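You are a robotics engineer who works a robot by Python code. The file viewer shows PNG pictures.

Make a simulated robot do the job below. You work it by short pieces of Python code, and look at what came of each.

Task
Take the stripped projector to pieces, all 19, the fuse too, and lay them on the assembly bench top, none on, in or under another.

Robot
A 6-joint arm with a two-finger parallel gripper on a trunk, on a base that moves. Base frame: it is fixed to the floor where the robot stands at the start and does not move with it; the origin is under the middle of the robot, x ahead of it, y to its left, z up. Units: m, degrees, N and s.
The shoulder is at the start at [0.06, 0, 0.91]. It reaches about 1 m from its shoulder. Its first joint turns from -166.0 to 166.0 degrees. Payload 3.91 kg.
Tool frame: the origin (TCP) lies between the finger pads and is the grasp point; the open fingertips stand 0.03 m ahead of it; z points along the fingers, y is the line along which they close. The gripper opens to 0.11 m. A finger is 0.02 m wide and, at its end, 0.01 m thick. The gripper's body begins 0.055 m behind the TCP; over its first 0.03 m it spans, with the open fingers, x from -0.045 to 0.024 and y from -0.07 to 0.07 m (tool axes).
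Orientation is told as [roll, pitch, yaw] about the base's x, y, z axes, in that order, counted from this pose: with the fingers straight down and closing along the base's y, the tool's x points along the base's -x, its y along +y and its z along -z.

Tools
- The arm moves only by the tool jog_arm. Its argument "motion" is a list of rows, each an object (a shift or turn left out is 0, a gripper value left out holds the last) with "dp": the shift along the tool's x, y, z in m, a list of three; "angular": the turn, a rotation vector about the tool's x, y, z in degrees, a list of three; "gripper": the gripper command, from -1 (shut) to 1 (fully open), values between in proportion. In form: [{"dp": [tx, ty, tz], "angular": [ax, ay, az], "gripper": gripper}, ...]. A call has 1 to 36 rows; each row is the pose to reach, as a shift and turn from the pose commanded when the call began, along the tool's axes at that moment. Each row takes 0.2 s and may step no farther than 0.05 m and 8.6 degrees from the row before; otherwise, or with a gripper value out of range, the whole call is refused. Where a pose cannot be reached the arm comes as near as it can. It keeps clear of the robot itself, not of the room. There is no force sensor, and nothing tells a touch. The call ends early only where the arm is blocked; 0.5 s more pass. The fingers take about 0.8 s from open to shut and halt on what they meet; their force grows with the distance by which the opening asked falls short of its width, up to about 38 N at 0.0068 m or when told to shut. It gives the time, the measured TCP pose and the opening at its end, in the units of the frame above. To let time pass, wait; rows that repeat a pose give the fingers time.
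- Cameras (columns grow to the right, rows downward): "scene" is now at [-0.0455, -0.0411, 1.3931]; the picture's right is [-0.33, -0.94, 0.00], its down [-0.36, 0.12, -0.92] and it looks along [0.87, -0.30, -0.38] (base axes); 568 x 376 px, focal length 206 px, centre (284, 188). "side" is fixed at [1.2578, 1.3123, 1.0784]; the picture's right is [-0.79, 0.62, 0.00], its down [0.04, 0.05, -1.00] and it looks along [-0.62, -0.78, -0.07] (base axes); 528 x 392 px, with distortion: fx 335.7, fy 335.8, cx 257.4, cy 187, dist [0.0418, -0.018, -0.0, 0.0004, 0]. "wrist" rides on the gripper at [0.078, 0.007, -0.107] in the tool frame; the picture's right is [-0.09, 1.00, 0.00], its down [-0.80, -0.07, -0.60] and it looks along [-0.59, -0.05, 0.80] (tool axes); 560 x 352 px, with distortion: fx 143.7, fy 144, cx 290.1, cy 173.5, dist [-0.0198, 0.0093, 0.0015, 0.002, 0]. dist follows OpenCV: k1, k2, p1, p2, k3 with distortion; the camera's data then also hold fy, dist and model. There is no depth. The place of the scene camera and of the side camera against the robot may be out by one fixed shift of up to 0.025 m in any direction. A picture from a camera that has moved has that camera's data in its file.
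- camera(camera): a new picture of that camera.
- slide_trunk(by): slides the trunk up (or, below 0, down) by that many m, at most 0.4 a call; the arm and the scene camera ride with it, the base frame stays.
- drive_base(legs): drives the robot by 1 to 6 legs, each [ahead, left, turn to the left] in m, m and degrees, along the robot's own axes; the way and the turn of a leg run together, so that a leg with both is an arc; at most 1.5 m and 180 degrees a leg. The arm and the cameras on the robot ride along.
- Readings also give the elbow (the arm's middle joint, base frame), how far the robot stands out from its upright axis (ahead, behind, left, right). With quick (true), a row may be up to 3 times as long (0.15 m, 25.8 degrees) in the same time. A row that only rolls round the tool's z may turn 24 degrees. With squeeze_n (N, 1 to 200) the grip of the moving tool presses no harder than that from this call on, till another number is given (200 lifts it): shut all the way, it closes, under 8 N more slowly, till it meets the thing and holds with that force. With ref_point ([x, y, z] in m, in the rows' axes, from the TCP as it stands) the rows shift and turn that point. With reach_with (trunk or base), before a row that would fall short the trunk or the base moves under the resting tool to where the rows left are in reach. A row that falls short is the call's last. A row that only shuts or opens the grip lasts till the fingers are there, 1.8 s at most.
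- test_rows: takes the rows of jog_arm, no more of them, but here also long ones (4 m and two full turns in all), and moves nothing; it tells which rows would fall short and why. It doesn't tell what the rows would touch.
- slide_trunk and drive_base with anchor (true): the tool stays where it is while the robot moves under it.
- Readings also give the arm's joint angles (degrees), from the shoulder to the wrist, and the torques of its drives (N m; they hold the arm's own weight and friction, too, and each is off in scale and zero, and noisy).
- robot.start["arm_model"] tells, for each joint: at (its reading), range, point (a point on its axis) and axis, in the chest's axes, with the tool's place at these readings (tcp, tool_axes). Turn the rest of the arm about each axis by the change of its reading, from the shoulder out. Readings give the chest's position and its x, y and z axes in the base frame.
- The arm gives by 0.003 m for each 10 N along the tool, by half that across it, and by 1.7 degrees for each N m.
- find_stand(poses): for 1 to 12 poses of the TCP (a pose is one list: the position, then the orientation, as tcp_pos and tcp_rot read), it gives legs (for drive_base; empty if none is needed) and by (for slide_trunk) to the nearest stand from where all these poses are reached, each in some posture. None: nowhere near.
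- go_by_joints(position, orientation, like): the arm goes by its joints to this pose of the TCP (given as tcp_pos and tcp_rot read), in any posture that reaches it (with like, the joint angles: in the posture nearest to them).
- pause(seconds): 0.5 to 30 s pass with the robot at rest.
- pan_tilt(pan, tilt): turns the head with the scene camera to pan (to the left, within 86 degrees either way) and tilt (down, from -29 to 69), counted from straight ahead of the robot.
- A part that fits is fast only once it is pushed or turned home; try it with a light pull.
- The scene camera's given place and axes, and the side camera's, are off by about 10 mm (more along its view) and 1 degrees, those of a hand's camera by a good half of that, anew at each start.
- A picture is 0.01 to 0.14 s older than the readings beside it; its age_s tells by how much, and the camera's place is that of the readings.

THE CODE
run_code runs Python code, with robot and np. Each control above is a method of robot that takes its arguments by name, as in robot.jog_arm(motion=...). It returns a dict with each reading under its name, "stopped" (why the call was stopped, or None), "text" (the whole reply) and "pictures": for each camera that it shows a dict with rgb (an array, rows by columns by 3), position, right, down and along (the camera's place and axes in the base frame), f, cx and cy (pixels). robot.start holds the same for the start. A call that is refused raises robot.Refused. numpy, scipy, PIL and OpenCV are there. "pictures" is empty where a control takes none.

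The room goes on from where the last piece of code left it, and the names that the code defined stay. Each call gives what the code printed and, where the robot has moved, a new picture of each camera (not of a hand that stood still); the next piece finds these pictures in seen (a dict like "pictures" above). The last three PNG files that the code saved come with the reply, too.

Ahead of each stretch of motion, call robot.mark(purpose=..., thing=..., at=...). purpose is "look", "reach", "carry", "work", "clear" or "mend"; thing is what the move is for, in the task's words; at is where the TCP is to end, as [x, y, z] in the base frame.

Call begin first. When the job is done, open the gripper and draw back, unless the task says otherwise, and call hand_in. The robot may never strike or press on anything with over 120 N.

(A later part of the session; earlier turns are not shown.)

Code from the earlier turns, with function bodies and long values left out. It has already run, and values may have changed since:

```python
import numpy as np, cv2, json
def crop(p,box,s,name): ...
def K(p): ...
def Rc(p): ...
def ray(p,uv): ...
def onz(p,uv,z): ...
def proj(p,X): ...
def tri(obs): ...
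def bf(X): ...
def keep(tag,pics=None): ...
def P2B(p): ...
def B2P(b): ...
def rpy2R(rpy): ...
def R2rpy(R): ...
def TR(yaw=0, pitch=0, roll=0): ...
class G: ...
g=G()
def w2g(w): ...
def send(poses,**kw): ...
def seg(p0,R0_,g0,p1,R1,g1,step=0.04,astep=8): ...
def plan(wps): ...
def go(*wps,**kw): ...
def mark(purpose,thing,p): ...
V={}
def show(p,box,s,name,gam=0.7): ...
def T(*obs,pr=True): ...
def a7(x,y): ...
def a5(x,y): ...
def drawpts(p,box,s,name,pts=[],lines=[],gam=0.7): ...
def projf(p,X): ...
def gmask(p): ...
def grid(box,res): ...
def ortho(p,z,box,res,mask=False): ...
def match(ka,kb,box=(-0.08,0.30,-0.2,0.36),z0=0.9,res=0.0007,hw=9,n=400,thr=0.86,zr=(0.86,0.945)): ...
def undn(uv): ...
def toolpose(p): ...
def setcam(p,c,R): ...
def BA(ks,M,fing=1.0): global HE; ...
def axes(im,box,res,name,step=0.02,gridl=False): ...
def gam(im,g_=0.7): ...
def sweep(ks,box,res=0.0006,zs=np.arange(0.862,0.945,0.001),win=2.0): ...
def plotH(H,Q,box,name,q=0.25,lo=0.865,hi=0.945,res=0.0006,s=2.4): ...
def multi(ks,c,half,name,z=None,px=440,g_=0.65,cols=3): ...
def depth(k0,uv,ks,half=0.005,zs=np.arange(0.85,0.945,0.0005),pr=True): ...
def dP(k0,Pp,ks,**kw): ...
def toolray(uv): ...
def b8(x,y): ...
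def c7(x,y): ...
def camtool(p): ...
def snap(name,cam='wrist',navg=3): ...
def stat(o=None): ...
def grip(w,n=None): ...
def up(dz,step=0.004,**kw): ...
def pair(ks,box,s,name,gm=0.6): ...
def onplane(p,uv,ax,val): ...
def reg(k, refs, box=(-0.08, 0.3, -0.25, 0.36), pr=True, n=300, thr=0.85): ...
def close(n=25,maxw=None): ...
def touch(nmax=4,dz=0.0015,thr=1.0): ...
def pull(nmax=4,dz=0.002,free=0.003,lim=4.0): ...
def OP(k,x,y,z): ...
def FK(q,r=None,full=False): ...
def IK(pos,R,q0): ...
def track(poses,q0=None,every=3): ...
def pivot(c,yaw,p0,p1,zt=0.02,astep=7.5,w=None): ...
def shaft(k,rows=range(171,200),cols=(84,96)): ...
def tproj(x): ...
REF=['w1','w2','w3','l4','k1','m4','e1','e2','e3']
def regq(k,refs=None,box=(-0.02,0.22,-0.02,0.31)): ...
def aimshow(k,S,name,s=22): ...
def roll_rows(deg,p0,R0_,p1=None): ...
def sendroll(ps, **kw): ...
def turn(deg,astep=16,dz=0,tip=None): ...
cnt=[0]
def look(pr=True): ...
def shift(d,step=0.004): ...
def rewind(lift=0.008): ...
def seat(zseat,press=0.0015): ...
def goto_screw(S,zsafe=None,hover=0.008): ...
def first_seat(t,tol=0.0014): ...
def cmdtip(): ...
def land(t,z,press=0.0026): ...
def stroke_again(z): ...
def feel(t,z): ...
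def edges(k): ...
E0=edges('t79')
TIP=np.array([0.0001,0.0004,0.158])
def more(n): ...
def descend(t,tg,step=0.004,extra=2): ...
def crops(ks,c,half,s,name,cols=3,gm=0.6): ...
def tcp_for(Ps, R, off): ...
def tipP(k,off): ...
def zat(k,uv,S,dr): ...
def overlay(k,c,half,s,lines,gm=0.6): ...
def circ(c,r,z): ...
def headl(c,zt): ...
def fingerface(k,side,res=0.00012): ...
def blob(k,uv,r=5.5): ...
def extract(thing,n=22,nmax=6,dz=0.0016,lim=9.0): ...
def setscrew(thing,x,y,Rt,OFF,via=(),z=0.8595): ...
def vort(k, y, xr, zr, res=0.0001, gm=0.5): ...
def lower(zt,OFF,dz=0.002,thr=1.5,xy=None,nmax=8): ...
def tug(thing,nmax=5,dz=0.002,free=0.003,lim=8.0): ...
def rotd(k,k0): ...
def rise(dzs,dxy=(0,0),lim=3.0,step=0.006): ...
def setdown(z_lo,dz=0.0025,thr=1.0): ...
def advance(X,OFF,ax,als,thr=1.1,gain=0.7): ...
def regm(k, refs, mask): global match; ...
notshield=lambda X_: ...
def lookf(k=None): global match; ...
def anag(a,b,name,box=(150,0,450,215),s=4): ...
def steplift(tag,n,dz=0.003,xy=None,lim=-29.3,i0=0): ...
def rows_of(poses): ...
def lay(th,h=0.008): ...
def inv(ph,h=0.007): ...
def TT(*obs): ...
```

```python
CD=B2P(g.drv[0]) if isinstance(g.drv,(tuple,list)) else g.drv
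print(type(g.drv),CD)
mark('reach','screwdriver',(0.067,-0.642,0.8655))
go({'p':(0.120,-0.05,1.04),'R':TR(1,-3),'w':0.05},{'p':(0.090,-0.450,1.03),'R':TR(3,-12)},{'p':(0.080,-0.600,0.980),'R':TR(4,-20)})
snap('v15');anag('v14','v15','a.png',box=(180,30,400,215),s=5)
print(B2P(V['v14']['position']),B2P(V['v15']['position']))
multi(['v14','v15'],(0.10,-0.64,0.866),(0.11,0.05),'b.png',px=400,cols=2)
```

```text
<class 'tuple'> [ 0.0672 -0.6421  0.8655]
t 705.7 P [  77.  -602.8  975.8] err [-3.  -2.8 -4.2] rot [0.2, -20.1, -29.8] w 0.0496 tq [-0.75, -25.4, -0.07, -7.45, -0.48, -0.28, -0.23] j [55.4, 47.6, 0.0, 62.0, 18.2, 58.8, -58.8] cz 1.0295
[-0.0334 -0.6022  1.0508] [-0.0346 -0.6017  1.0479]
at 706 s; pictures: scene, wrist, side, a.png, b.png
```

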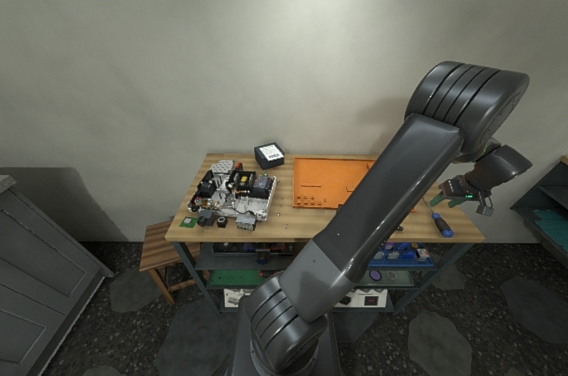

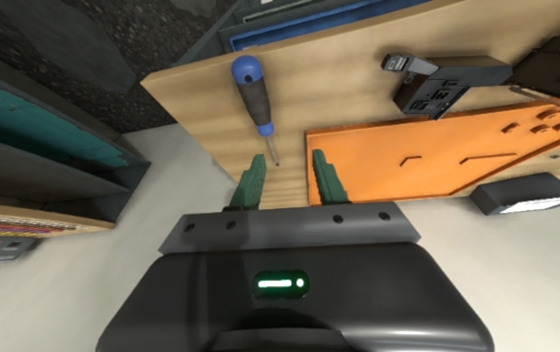

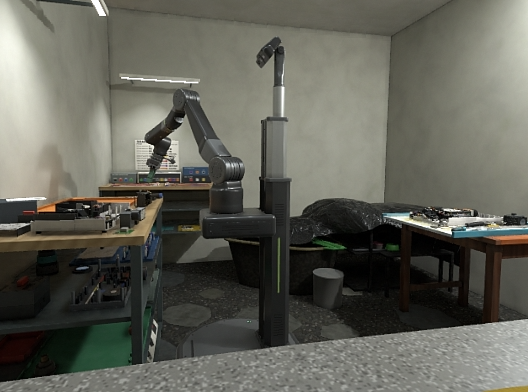

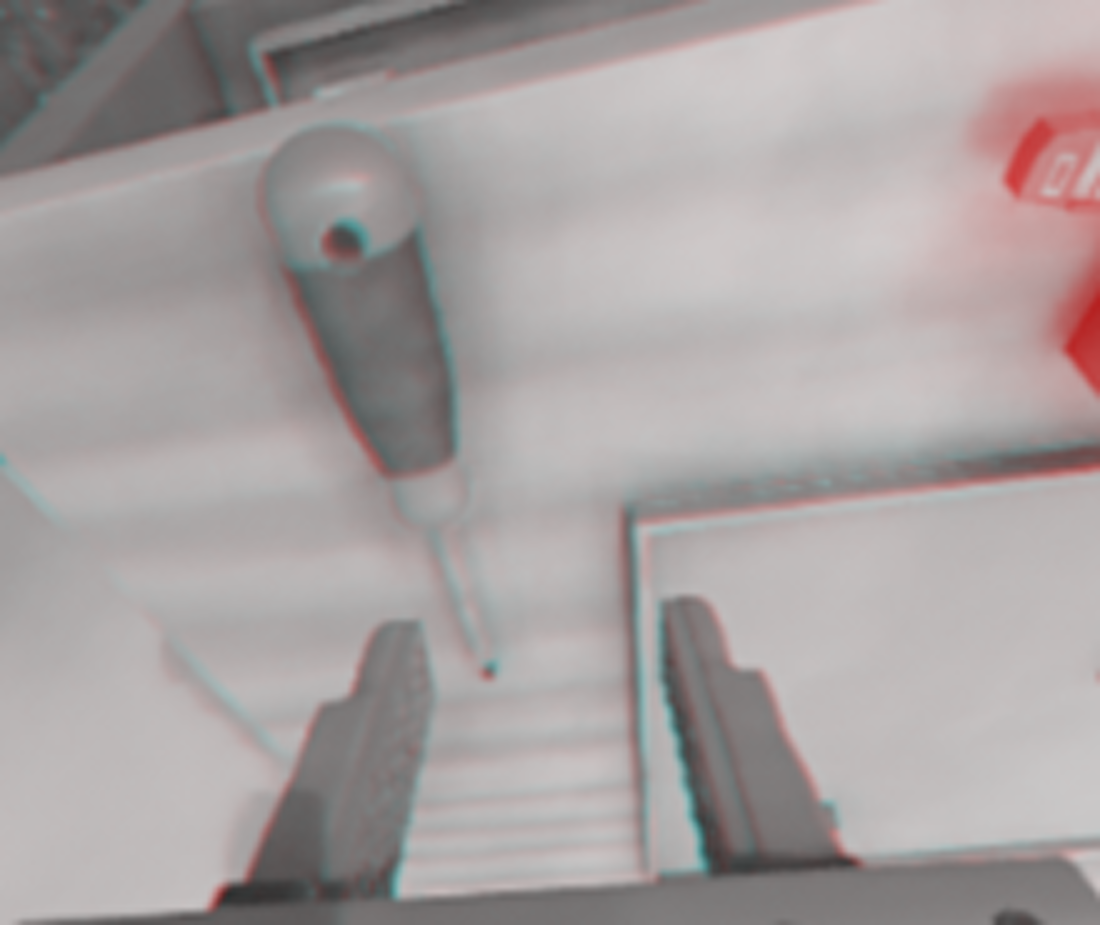

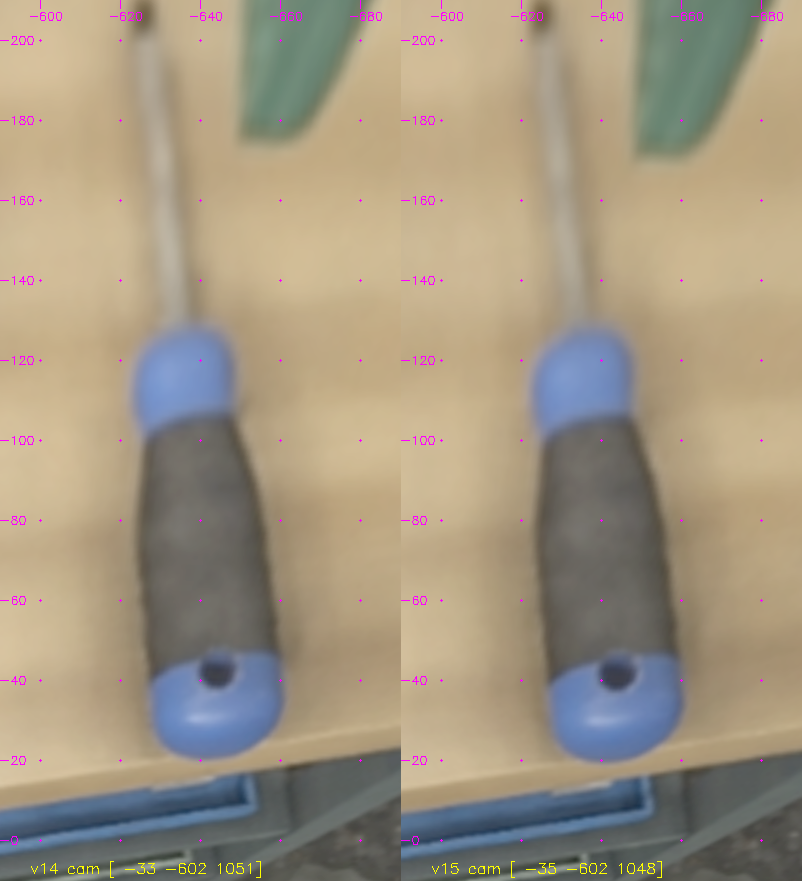

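```python
show(V['v15'],(370,30,560,130),7,'b.png',gam=0.45)
Rd=g.drv[1]
go({'p':(0.070,-0.630,0.950),'R':TR(6,-45)},{'p':CD+[0,0,0.035],'R':Rd},{'p':CD+[0,0,0.010],'step':0.013},{'p':CD+[0,0,0.0],'step':0.005})
snap('v16');print((B2P(camtool(V['v16'])[0])*1000).round(1),(B2P(camtool(V['v13'])[0])*1000).round(1))
anag('v13','v16','a.png',box=(200,60,380,215),s=6)
```

```text
t 709.0 P [  65.5 -643.   864.1] err [-1.7 -0.9 -1.4] rot [-2.1, -87.0, -24.7] w 0.0496 tq [-0.67, -27.94, 0.03, -5.11, 1.12, 0.69, -0.23] j [77.3, 72.9, 0.0, 59.8, 97.7, 77.4, -133.4] cz 1.0294
[  65.6 -643.6  864. ] [  64.8 -644.8  865.5]
at 709 s; pictures: scene, wrist, side, b.png, a.png
```

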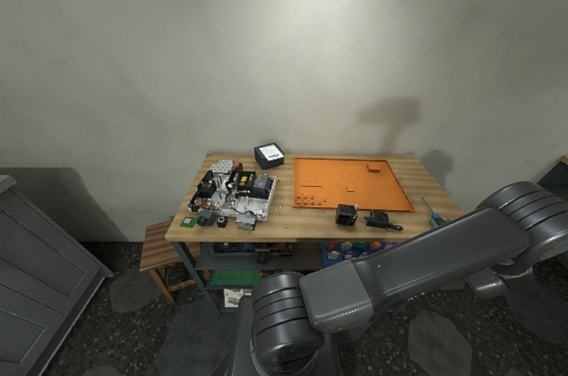

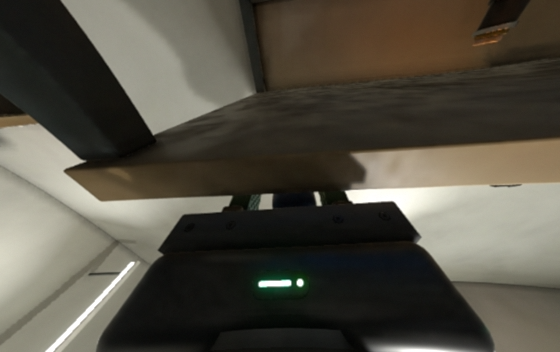

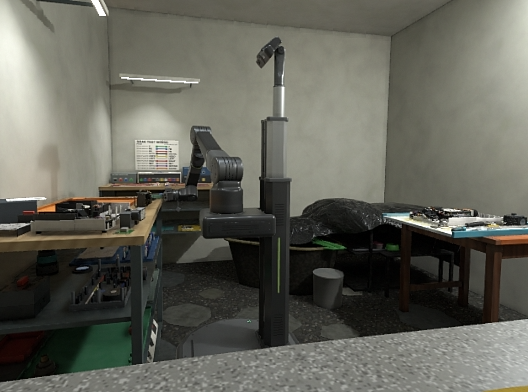

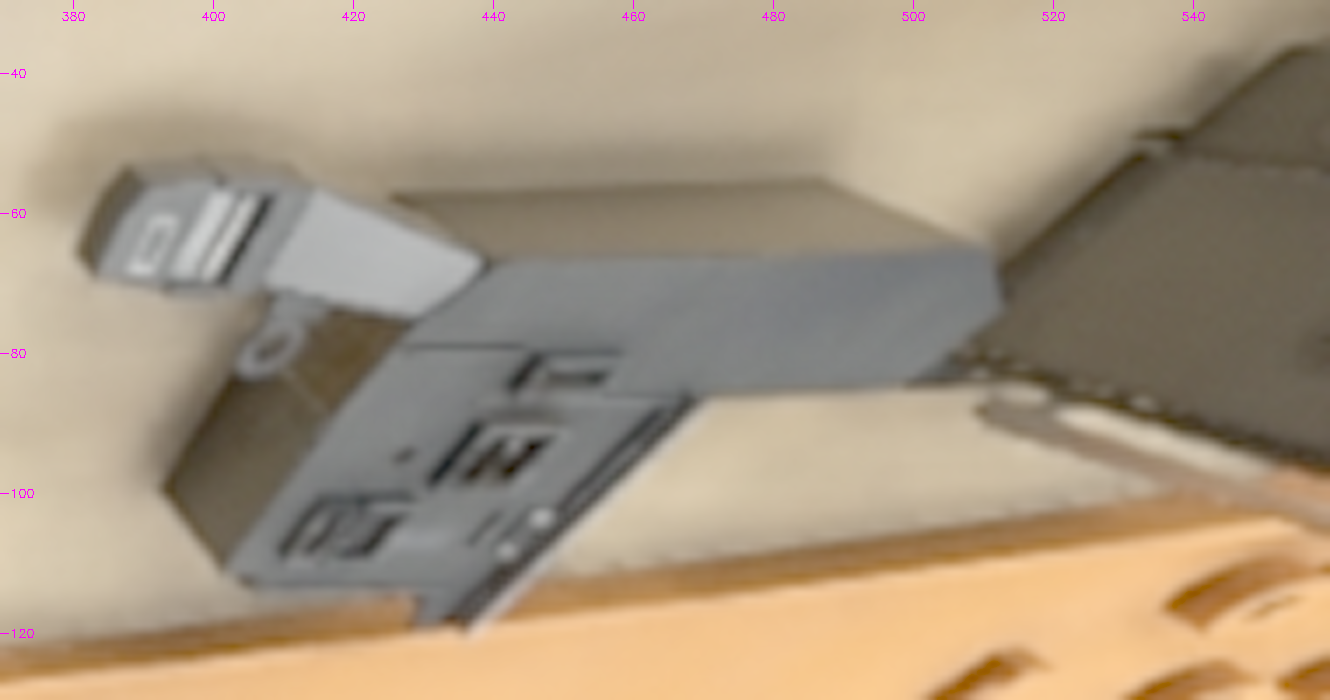

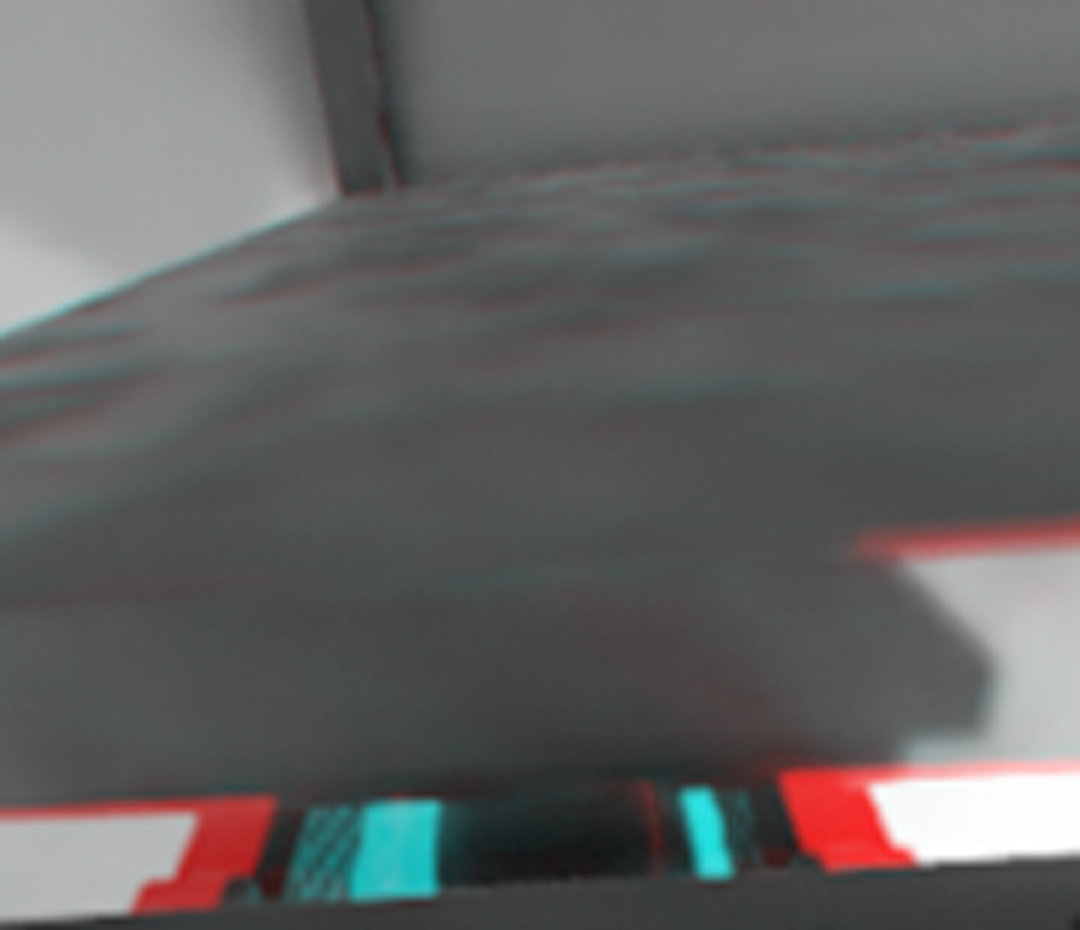

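```python
shift([-0.0003,-0.0008,0.0014]);close(200)
print((B2P(g.r['tcp_pos'])*1000).round(1))
mark('carry','screwdriver',(0.0387,0.1965,1.07))
go({'p':B2P(g.pos)+[0,0,0.03],'step':0.012},{'p':B2P(g.pos)+[-0.003,0.02,0.10],'R':TR(6.5,-80)},{'p':(0.060,-0.520,1.070),'R':TR(5,-50)},{'p':(0.062,-0.330,1.110),'R':TR(2,-8)},{'p':(0.05,0.0,1.12),'R':TR(0)},{'p':(0.040,0.180,1.10),'R':TR(0)})
snap('e20',navg=5)
show(V['e20'],(265,105,315,165),16,'a.png')
print(TIP,E0,REF)
```

```text
t 709.5 P [  64.2 -644.6  865.2] err [-2.7 -1.7 -1.7] rot [-1.2, -87.0, -25.6] w 0.0496 tq [-0.92, -28.7, -0.19, -4.8, 0.98, 0.66, -0.21] j [77.4, 72.7, 0.0, 59.9, 97.5, 77.5, -133.3] cz 1.0294
t 710.6 P [  63.9 -643.   866.2] err [-3.  -0.1 -0.7] rot [1.0, -87.0, -27.9] w 0.0329 tq [-1.06, -26.95, -0.02, -3.79, 0.64, 0.32, -0.27] j [77.4, 72.7, 0.0, 59.7, 97.5, 77.5, -133.0] cz 1.0294
[  63.9 -643.   866.2]
t 717.6 P [  37.3  180.7 1097. ] err [-2.7  0.7 -3. ] rot [0.1, -0.1, -33.6] w 0.0326 tq [-0.4, -18.63, -0.33, -7.99, -0.85, -0.08, -0.27] j [-36.7, 27.5, 0.0, 75.8, 0.0, 76.5, 45.2] cz 1.0306
[0.0001 0.0004 0.158 ] [147.1303 182.4737] ['w1', 'w2', 'w3', 'l4', 'k1', 'm4', 'e1', 'e2', 'e3']
at 718 s; pictures: scene, wrist, side, a.png
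```

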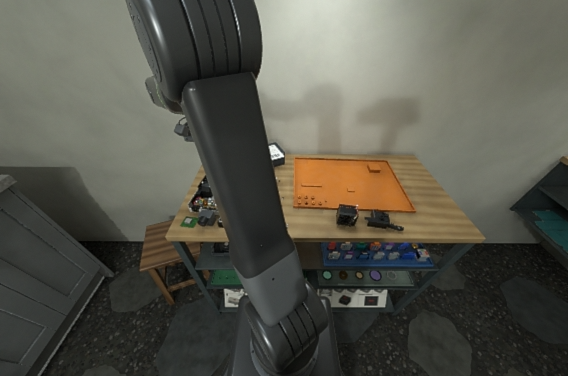

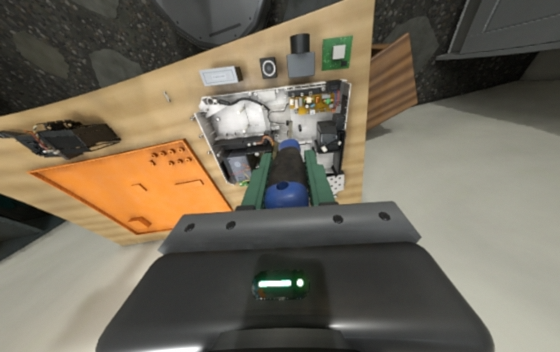

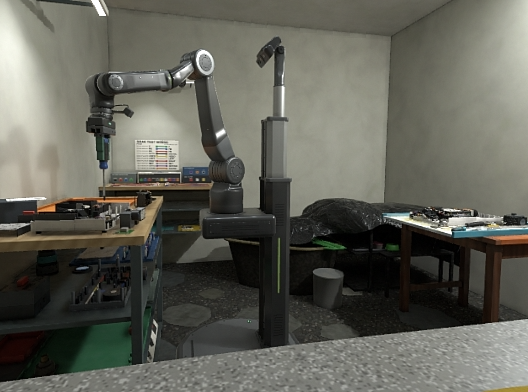

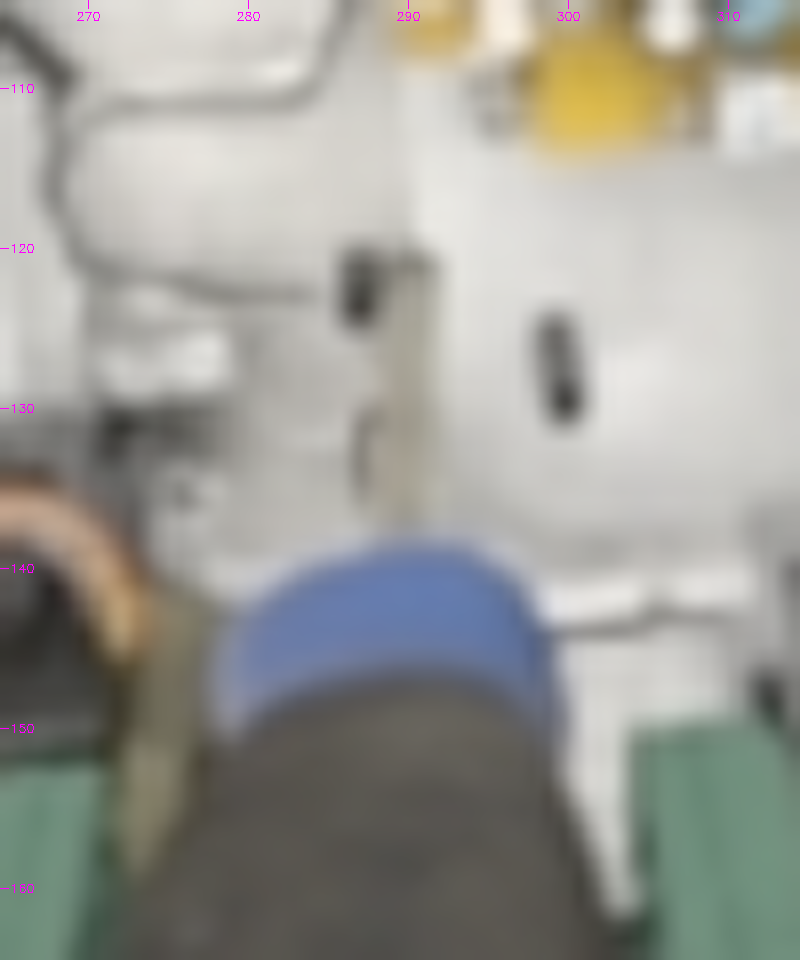

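```python
print(g.r['text'][:200])
pair(['e1','t97','e20'],(274,112,306,200),12,'a.png')
print(edges('e1'),edges('t97'),edges('e20'))
def tippx(k,off): 
    t,R=camtool(V[k]);return projf(V[k],t+R@np.array(off))
for o in [(0.0001,0.0004,0.158),(0.0021,0.0004,0.158),(0.0001,0.0024,0.158),(0.0001,0.0004,0.160)]: print(o,tippx('e20',o))
for o in [(0.014,0,0.045),(0.014,0,0.047),(0.015,0,0.045),(0.016,0,-0.018),(0.016,0,-0.016),(0.017,0,-0.018)]: print(o,tippx('e20',o))
snap('e20s','side',6);pair(['e1s','e20s'],(85,100,125,215),7,'b.png')
```

```text
time_s: 717.6
tcp_pos: [0.9761, 0.1379, 1.097]
tcp_rot: [0.1, -0.1, -33.6]
grip_width: 0.0326
joint angles: [-36.7, 27.5, 0.0, 75.8, 0.0, 76.5, 45.2]
joint torques: [-0.4, -18.63, -0.33, -7.99, -0.85,
[146.697  181.6553] [146.997  182.4793] [146.547  181.3298]
(0.0001, 0.0004, 0.158) [288.6059 121.9135]
(0.0021, 0.0004, 0.158) [288.5006 120.7967]
(0.0001, 0.0024, 0.158) [289.7055 121.8084]
(0.0001, 0.0004, 0.16) [288.6074 121.5734]
(0.014, 0, 0.045) [286.9334 140.7392]
(0.014, 0, 0.047) [286.9522 140.0031]
(0.015, 0, 0.045) [286.8417 139.904 ]
(0.016, 0, -0.018) [285.8005 172.8937]
(0.016, 0, -0.016) [285.8431 171.3422]
(0.017, 0, -0.018) [285.6574 171.832 ]
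at 718 s; pictures: a.png, b.png
```

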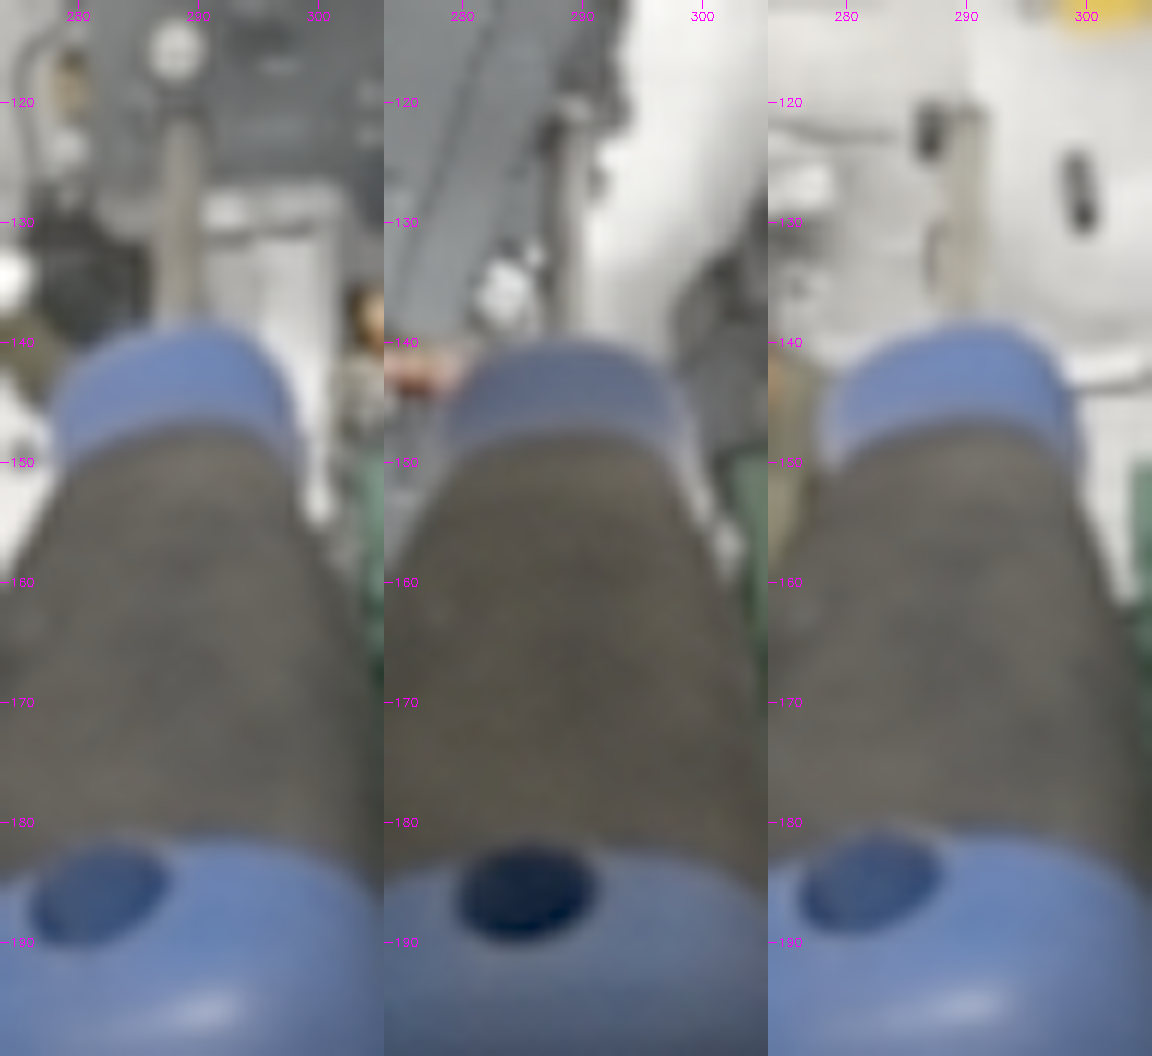

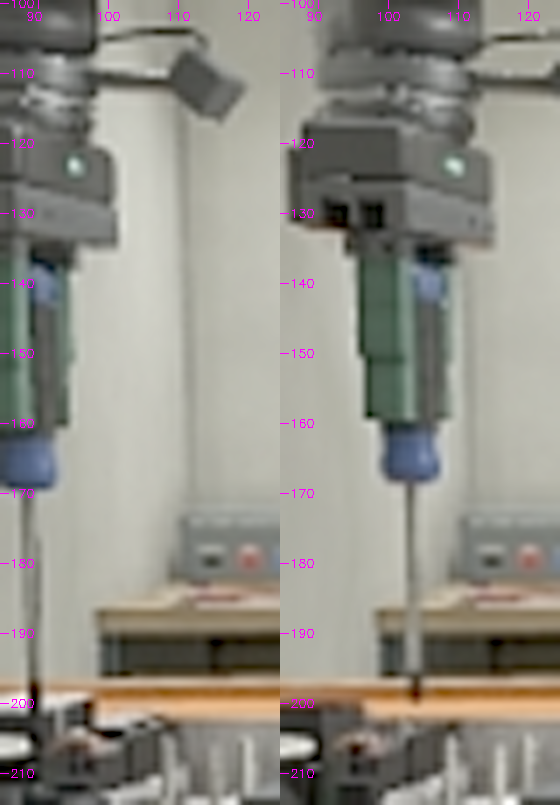

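```python
TIP=np.array([0.0011,0.0032,0.158]);E0=edges('e20')
REF=['r2','s3','s4','t215','u3','t148','e1','e2','e3','w1']
reg('e20',REF,box=(-0.02,0.22,-0.02,0.31),n=150)
multi(['t215','s0','r2','u3','t224','t148'],(0.0381,0.1963,0.882),0.016,'a.png',g_=0.8)
multi(['r2','t182','k5','t148','w3','t140'],(0.0303,0.286,0.879),0.016,'b.png',g_=0.7)
```

```text
e20 shift [1.44 0.55 0.63] [-0.02 -0.1  -0.36] n 397 med 0.178 tcp [  39.3  180.3 1097.8]
at 718 s; pictures: a.png, b.png
```

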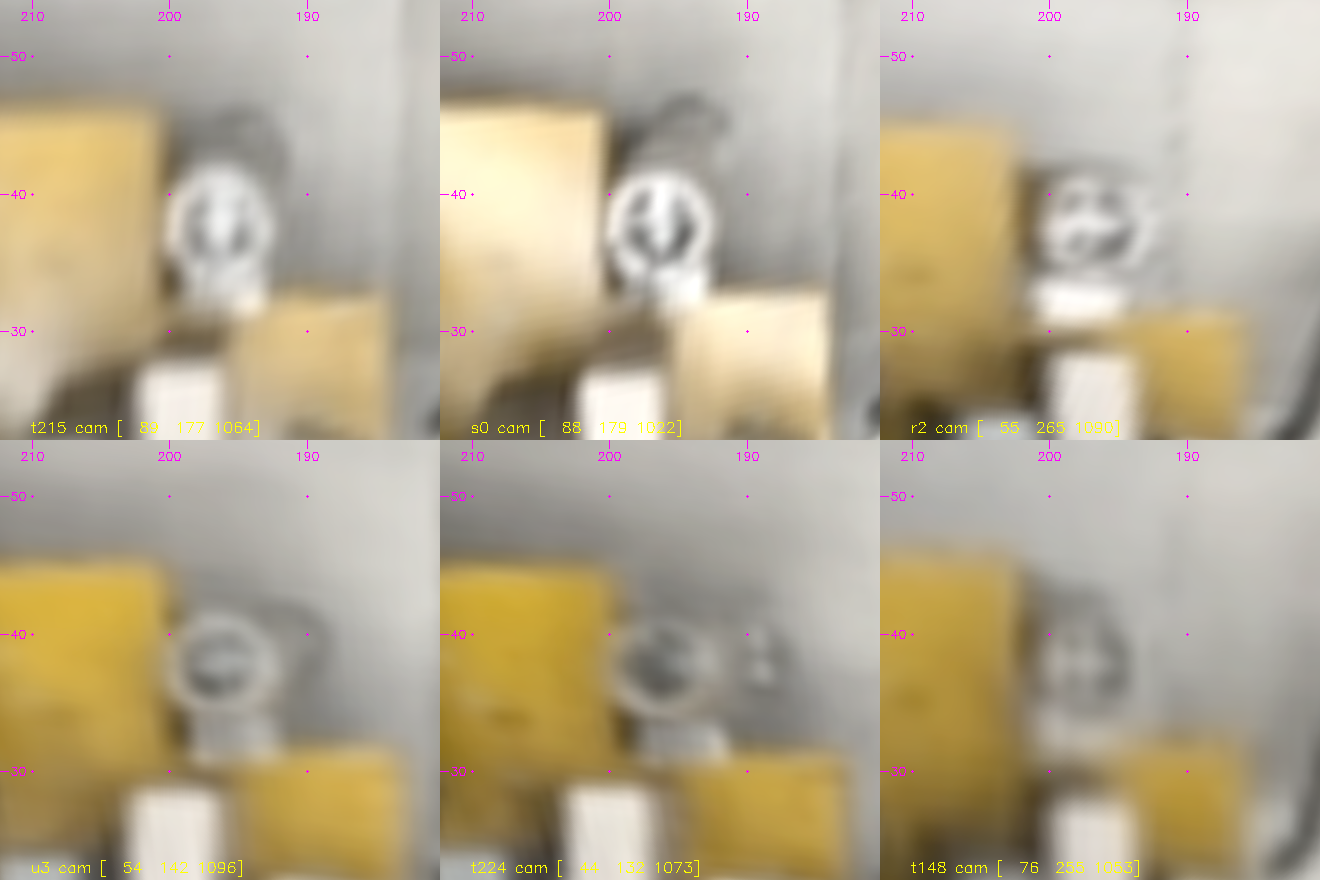

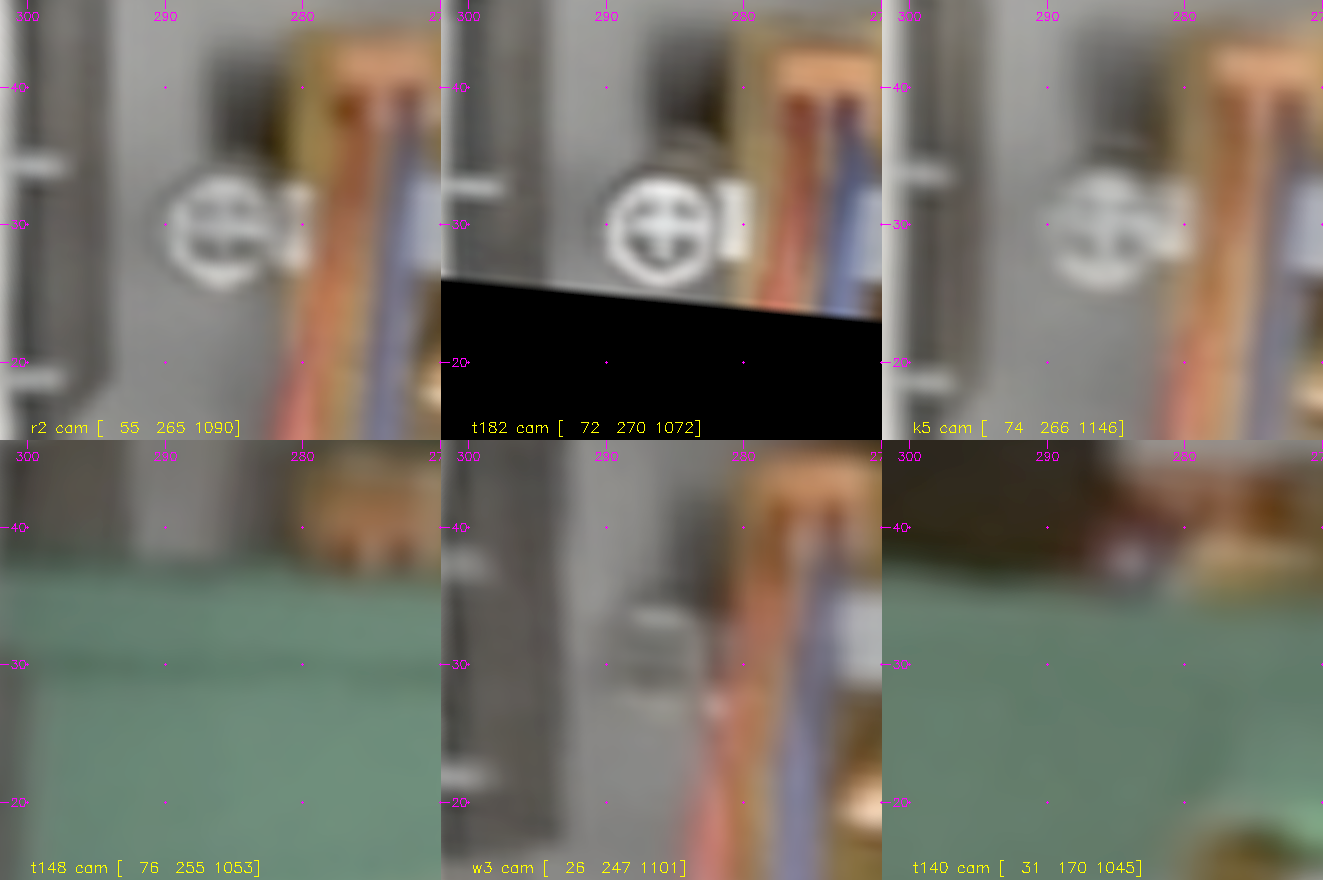

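```python
S=(0.0387,0.1965,0.884);mark('reach','mains board screw',(S[0],S[1],S[2]+0.158))
t=goto_screw(S)
show(V['t%d'%cnt[0]],(265,100,315,160),14,'a.png')
```

```text
t 719.3 P [  35.8  195.6 1048.4] err [-0.3 -2.3 -1.6] rot [0.1, 0.0, -152.3] w 0.0326 tq [-0.92, -19.47, -0.16, -7.59, -0.89, -0.08, -0.29] j [-38.2, 31.1, 0.0, 78.9, 0.1, 70.0, 165.4] cz 1.0306
Traceback (most recent call last):
  File "code232", line 2, in <module>
    t=goto_screw(S)
  File "code67", line 13, in goto_screw
    return look()
  File "code63", line 4, in look
    cnt[0]+=1;k='t%d'%cnt[0];snap(k,navg=2);reg(k,REF,box=(-0.02,0.22,-0.02,0.31),n=120,pr=False);t=tipP(k)
                                                                                                    ~~~~^^^
TypeError: tipP() missing 1 required positional argument: 'off'
at 719 s; pictures: scene, wrist, side
```

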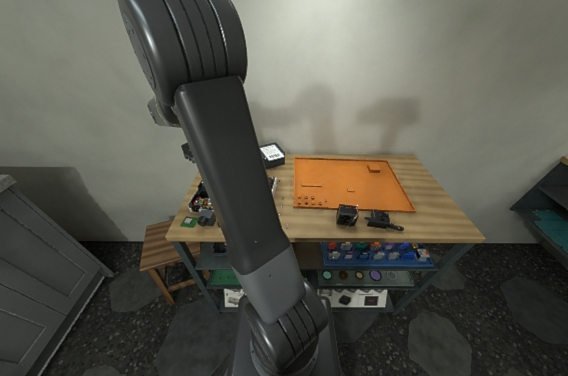

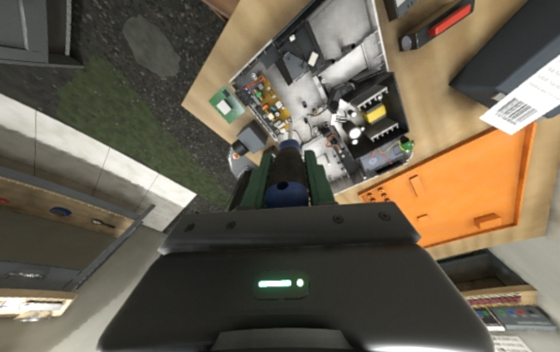

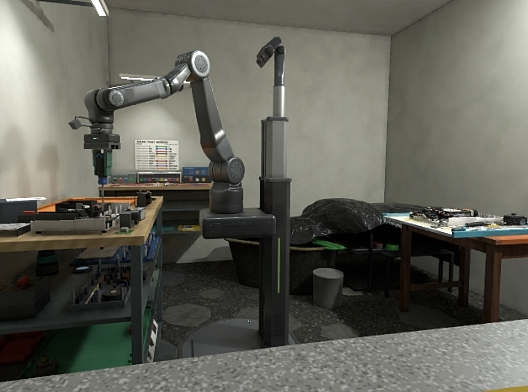

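```python
def tipP(k,off=None):
    off=TIP if off is None else off
    t,R=camtool(V[k]);return B2P(t+R@np.array(off,float))
t=look();k='t%d'%cnt[0]
snap('e21s','side',8)
show(V[k],(270,102,310,150),18,'a.png')
print(projf(V[k],P2B(g.S)),projf(V[k],P2B(t)))
def shaft(ks,r0,r1,c):
    im=V[ks]['rgb'].astype(float).mean(2);out=[]
    for r in range(r0,r1):
        seg_=im[r,c-5:c+6];bg=np.interp(np.arange(11),[0.5,9.5],[seg_[:2].mean(),seg_[-2:].mean()]);d=np.clip(bg-seg_,0,None);out.append((d*np.arange(c-5,c+6)).sum()/d.sum())
    return np.round(out,2)
for ks,kw,r0,r1 in [('e20s','e20',170,186),('e21s',k,186,196)]:
    tt,RR=camtool(V[kw]);pr_=[projf(V[ks],tt+RR@np.array([TIP[0]*z/0.158,TIP[1]*z/0.158,z])) for z in (0.07,0.10,0.13,0.158)]
    print(np.round(pr_,2).tolist(),shaft(ks,r0,r1,103))
```

```text
t235 tip [ 39.4 195.5 889.8] rel [ 0.7 -1.   5.8]
[289.4709 120.0096] [290.0965 121.2086]
[[100.8, 178.99], [101.06, 188.24], [101.3, 197.47], [101.53, 206.06]] [103.35 103.3  103.34 103.25 103.23 103.2  103.07 103.11 103.23 103.35 103.55 103.53 103.62 103.51 104.05 103.95]
[[100.16, 194.74], [100.26, 204.03], [100.35, 213.29], [100.43, 221.9]] [102.06 100.28 100.46 100.56 101.82 101.87 101.99 102.01 101.94 102.01]
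at 719 s; pictures: a.png
```

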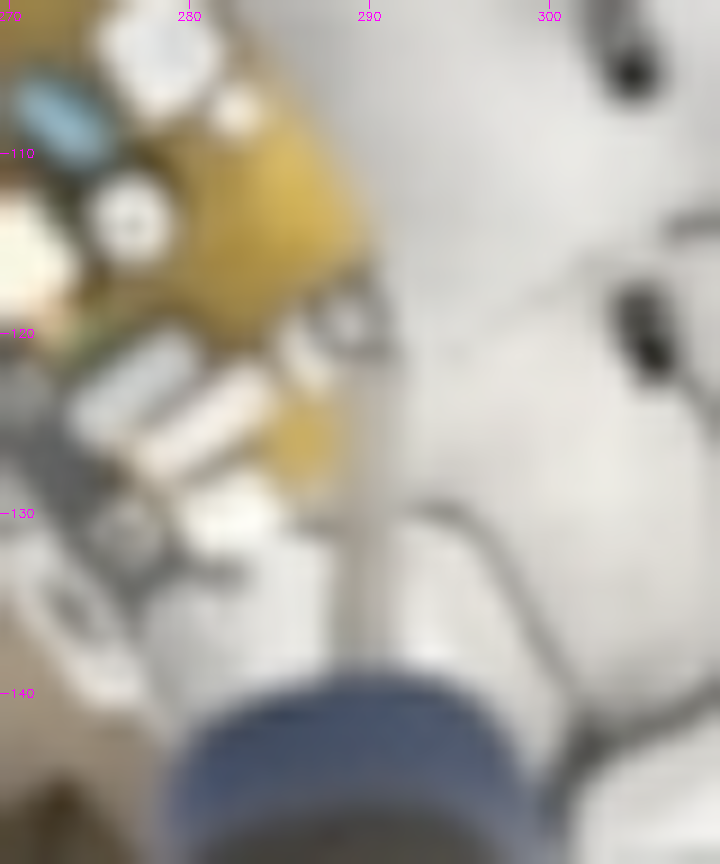

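```python
g.S=np.array([0.0385,0.1968,0.884]);print(edges(k)-E0)
mark('work','mains board screw',(g.S[0],g.S[1],0.882+0.158))
t=feel(t,0.8825);k='t%d'%cnt[0];print(edges(k)-E0)
show(V[k],(270,102,310,150),18,'a.png')
```

```text
[-0.1975 -0.0422]
t 720.5 P [  32.8  195.8 1041.5] err [-2.7 -3.   1. ] rot [-0.4, -0.1, -152.2] w 0.0326 tq [0.39, -15.64, -0.28, -6.12, -0.66, -0.43, -0.27] j [-38.2, 31.6, 0.0, 79.2, 0.4, 69.3, 165.1] cz 1.0307
   t236 tip [ 37.5 196.4 883.6] rel [-1.  -0.4 -0.4]
[-0.0875 -0.088 ]
at 721 s; pictures: scene, wrist, side, a.png
```

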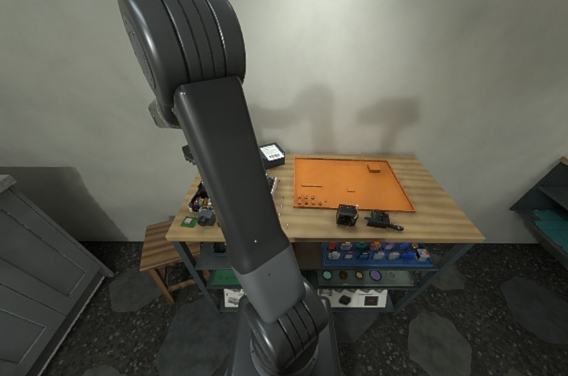

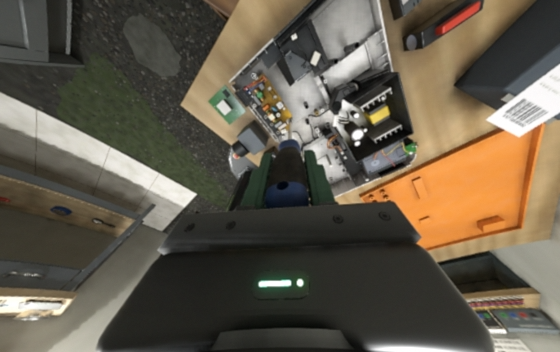

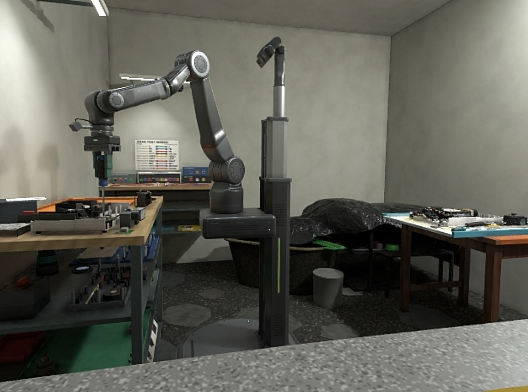

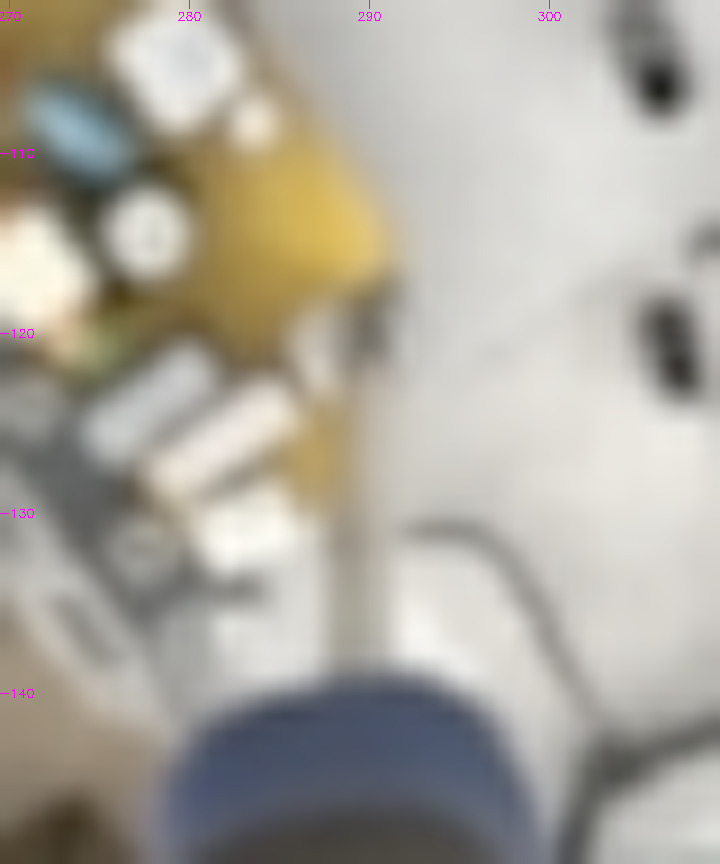

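```python
TIP=np.array([0.0009,0.0028,0.158])
print((cmdtip()*1000).round(1))
turn(g.r['joint angles'][6]+166,dz=0.0004);t=look();k='t%d'%cnt[0];print(edges(k)-E0)
pair(['e20','t236',k],(274,112,306,200),12,'a.png')
```

```text
[ 38.4 198.2 882.5]
t 725.1 P [  33.9  199.3 1041.4] err [-2.3 -0.8  0.5] rot [0.2, -0.4, 178.7] w 0.0327 tq [-0.11, -17.33, -0.23, -7.03, -0.64, -0.31, -0.3] j [-38.5, 32.0, 0.0, 78.7, -0.1, 69.7, -165.3] cz 1.0306
   t237 tip [ 37.6 196.4 883.5] rel [-0.9 -0.4 -0.5]
[-0.0534 -0.1404]
at 725 s; pictures: scene, wrist, side, a.png
```

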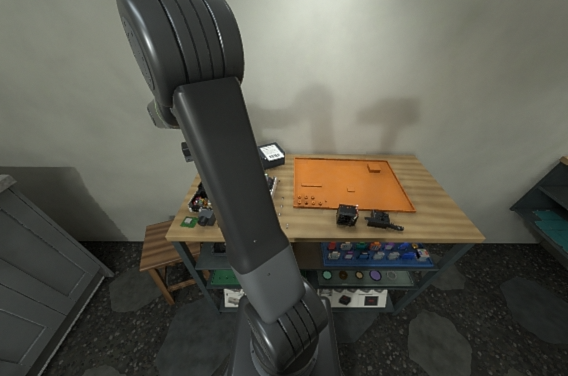

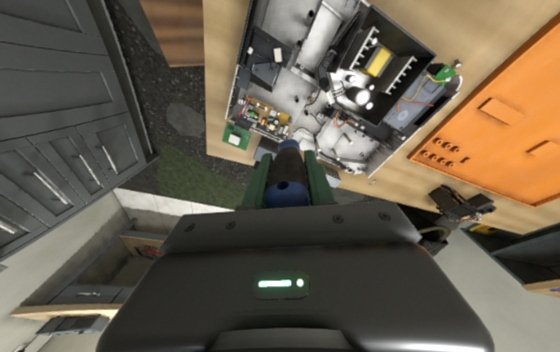

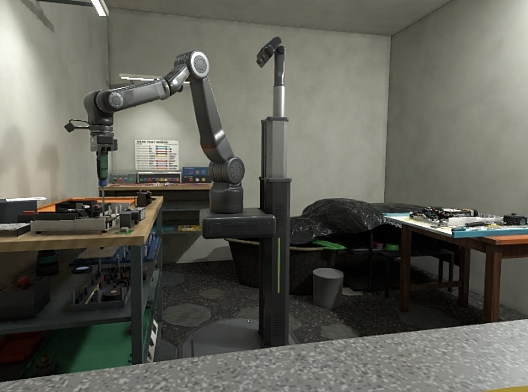

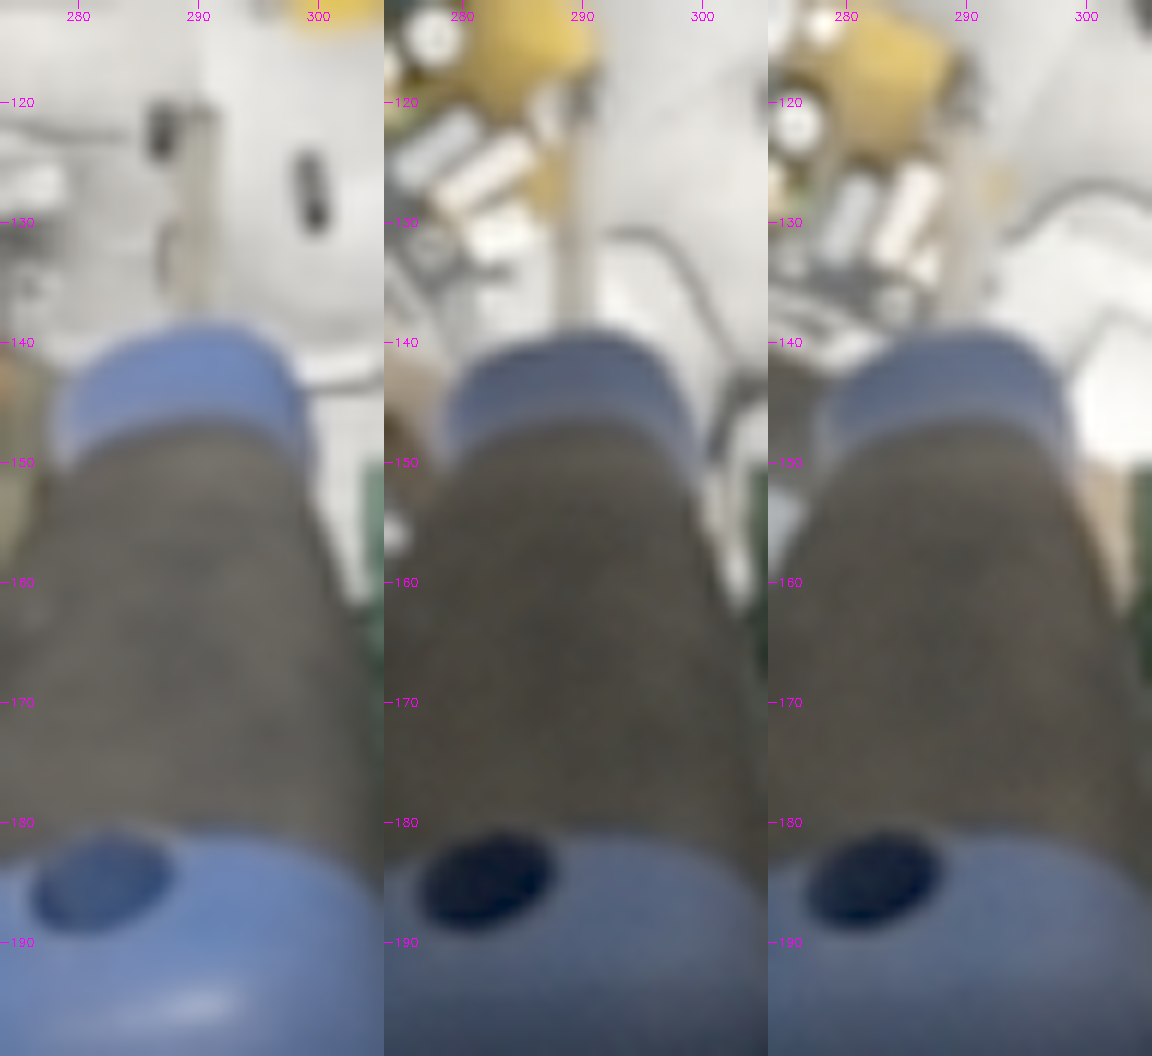

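```python
g.S=np.array([0.0377,0.1965,0.884]);ZS=[t[2]]
more(1)
```

```text
t 729.1 P [  34.8  198.1 1046. ] err [-0.8 -0.6 -1.2] rot [0.0, -0.2, -151.8] w 0.0327 tq [-0.89, -19.17, -0.08, -7.74, -0.95, 0.04, -0.23] j [-38.4, 31.5, 0.0, 78.8, 0.1, 69.9, 164.9] cz 1.0306
   t238 tip [ 38.2 196.8 887.2] rel [0.5 0.3 3.2]
t 730.0 P [  33.6  196.9 1042.7] err [-1.7 -1.7  3.6] rot [0.0, -0.1, -151.7] w 0.0327 tq [-0.16, -13.7, 0.23, -3.94, -0.26, -0.27, -0.31] j [-38.3, 31.6, 0.0, 79.2, 0.1, 69.3, 164.8] cz 1.0302
   t239 tip [ 37.8 196.3 884.2] rel [ 0.1 -0.2  0.2]
t 734.9 P [  34.8  198.6 1042.3] err [-1.1 -1.3  2.7] rot [0.2, -0.3, 179.3] w 0.0327 tq [-0.93, -14.6, -0.15, -5.38, -0.24, -0.37, -0.23] j [-38.5, 31.9, 0.0, 78.9, -0.2, 69.4, -165.7] cz 1.0299
   t240 tip [ 38. 196. 884.] rel [ 0.3 -0.5 -0. ]
heights [883.5 884. ]
at 735 s; pictures: scene, wrist, side
```

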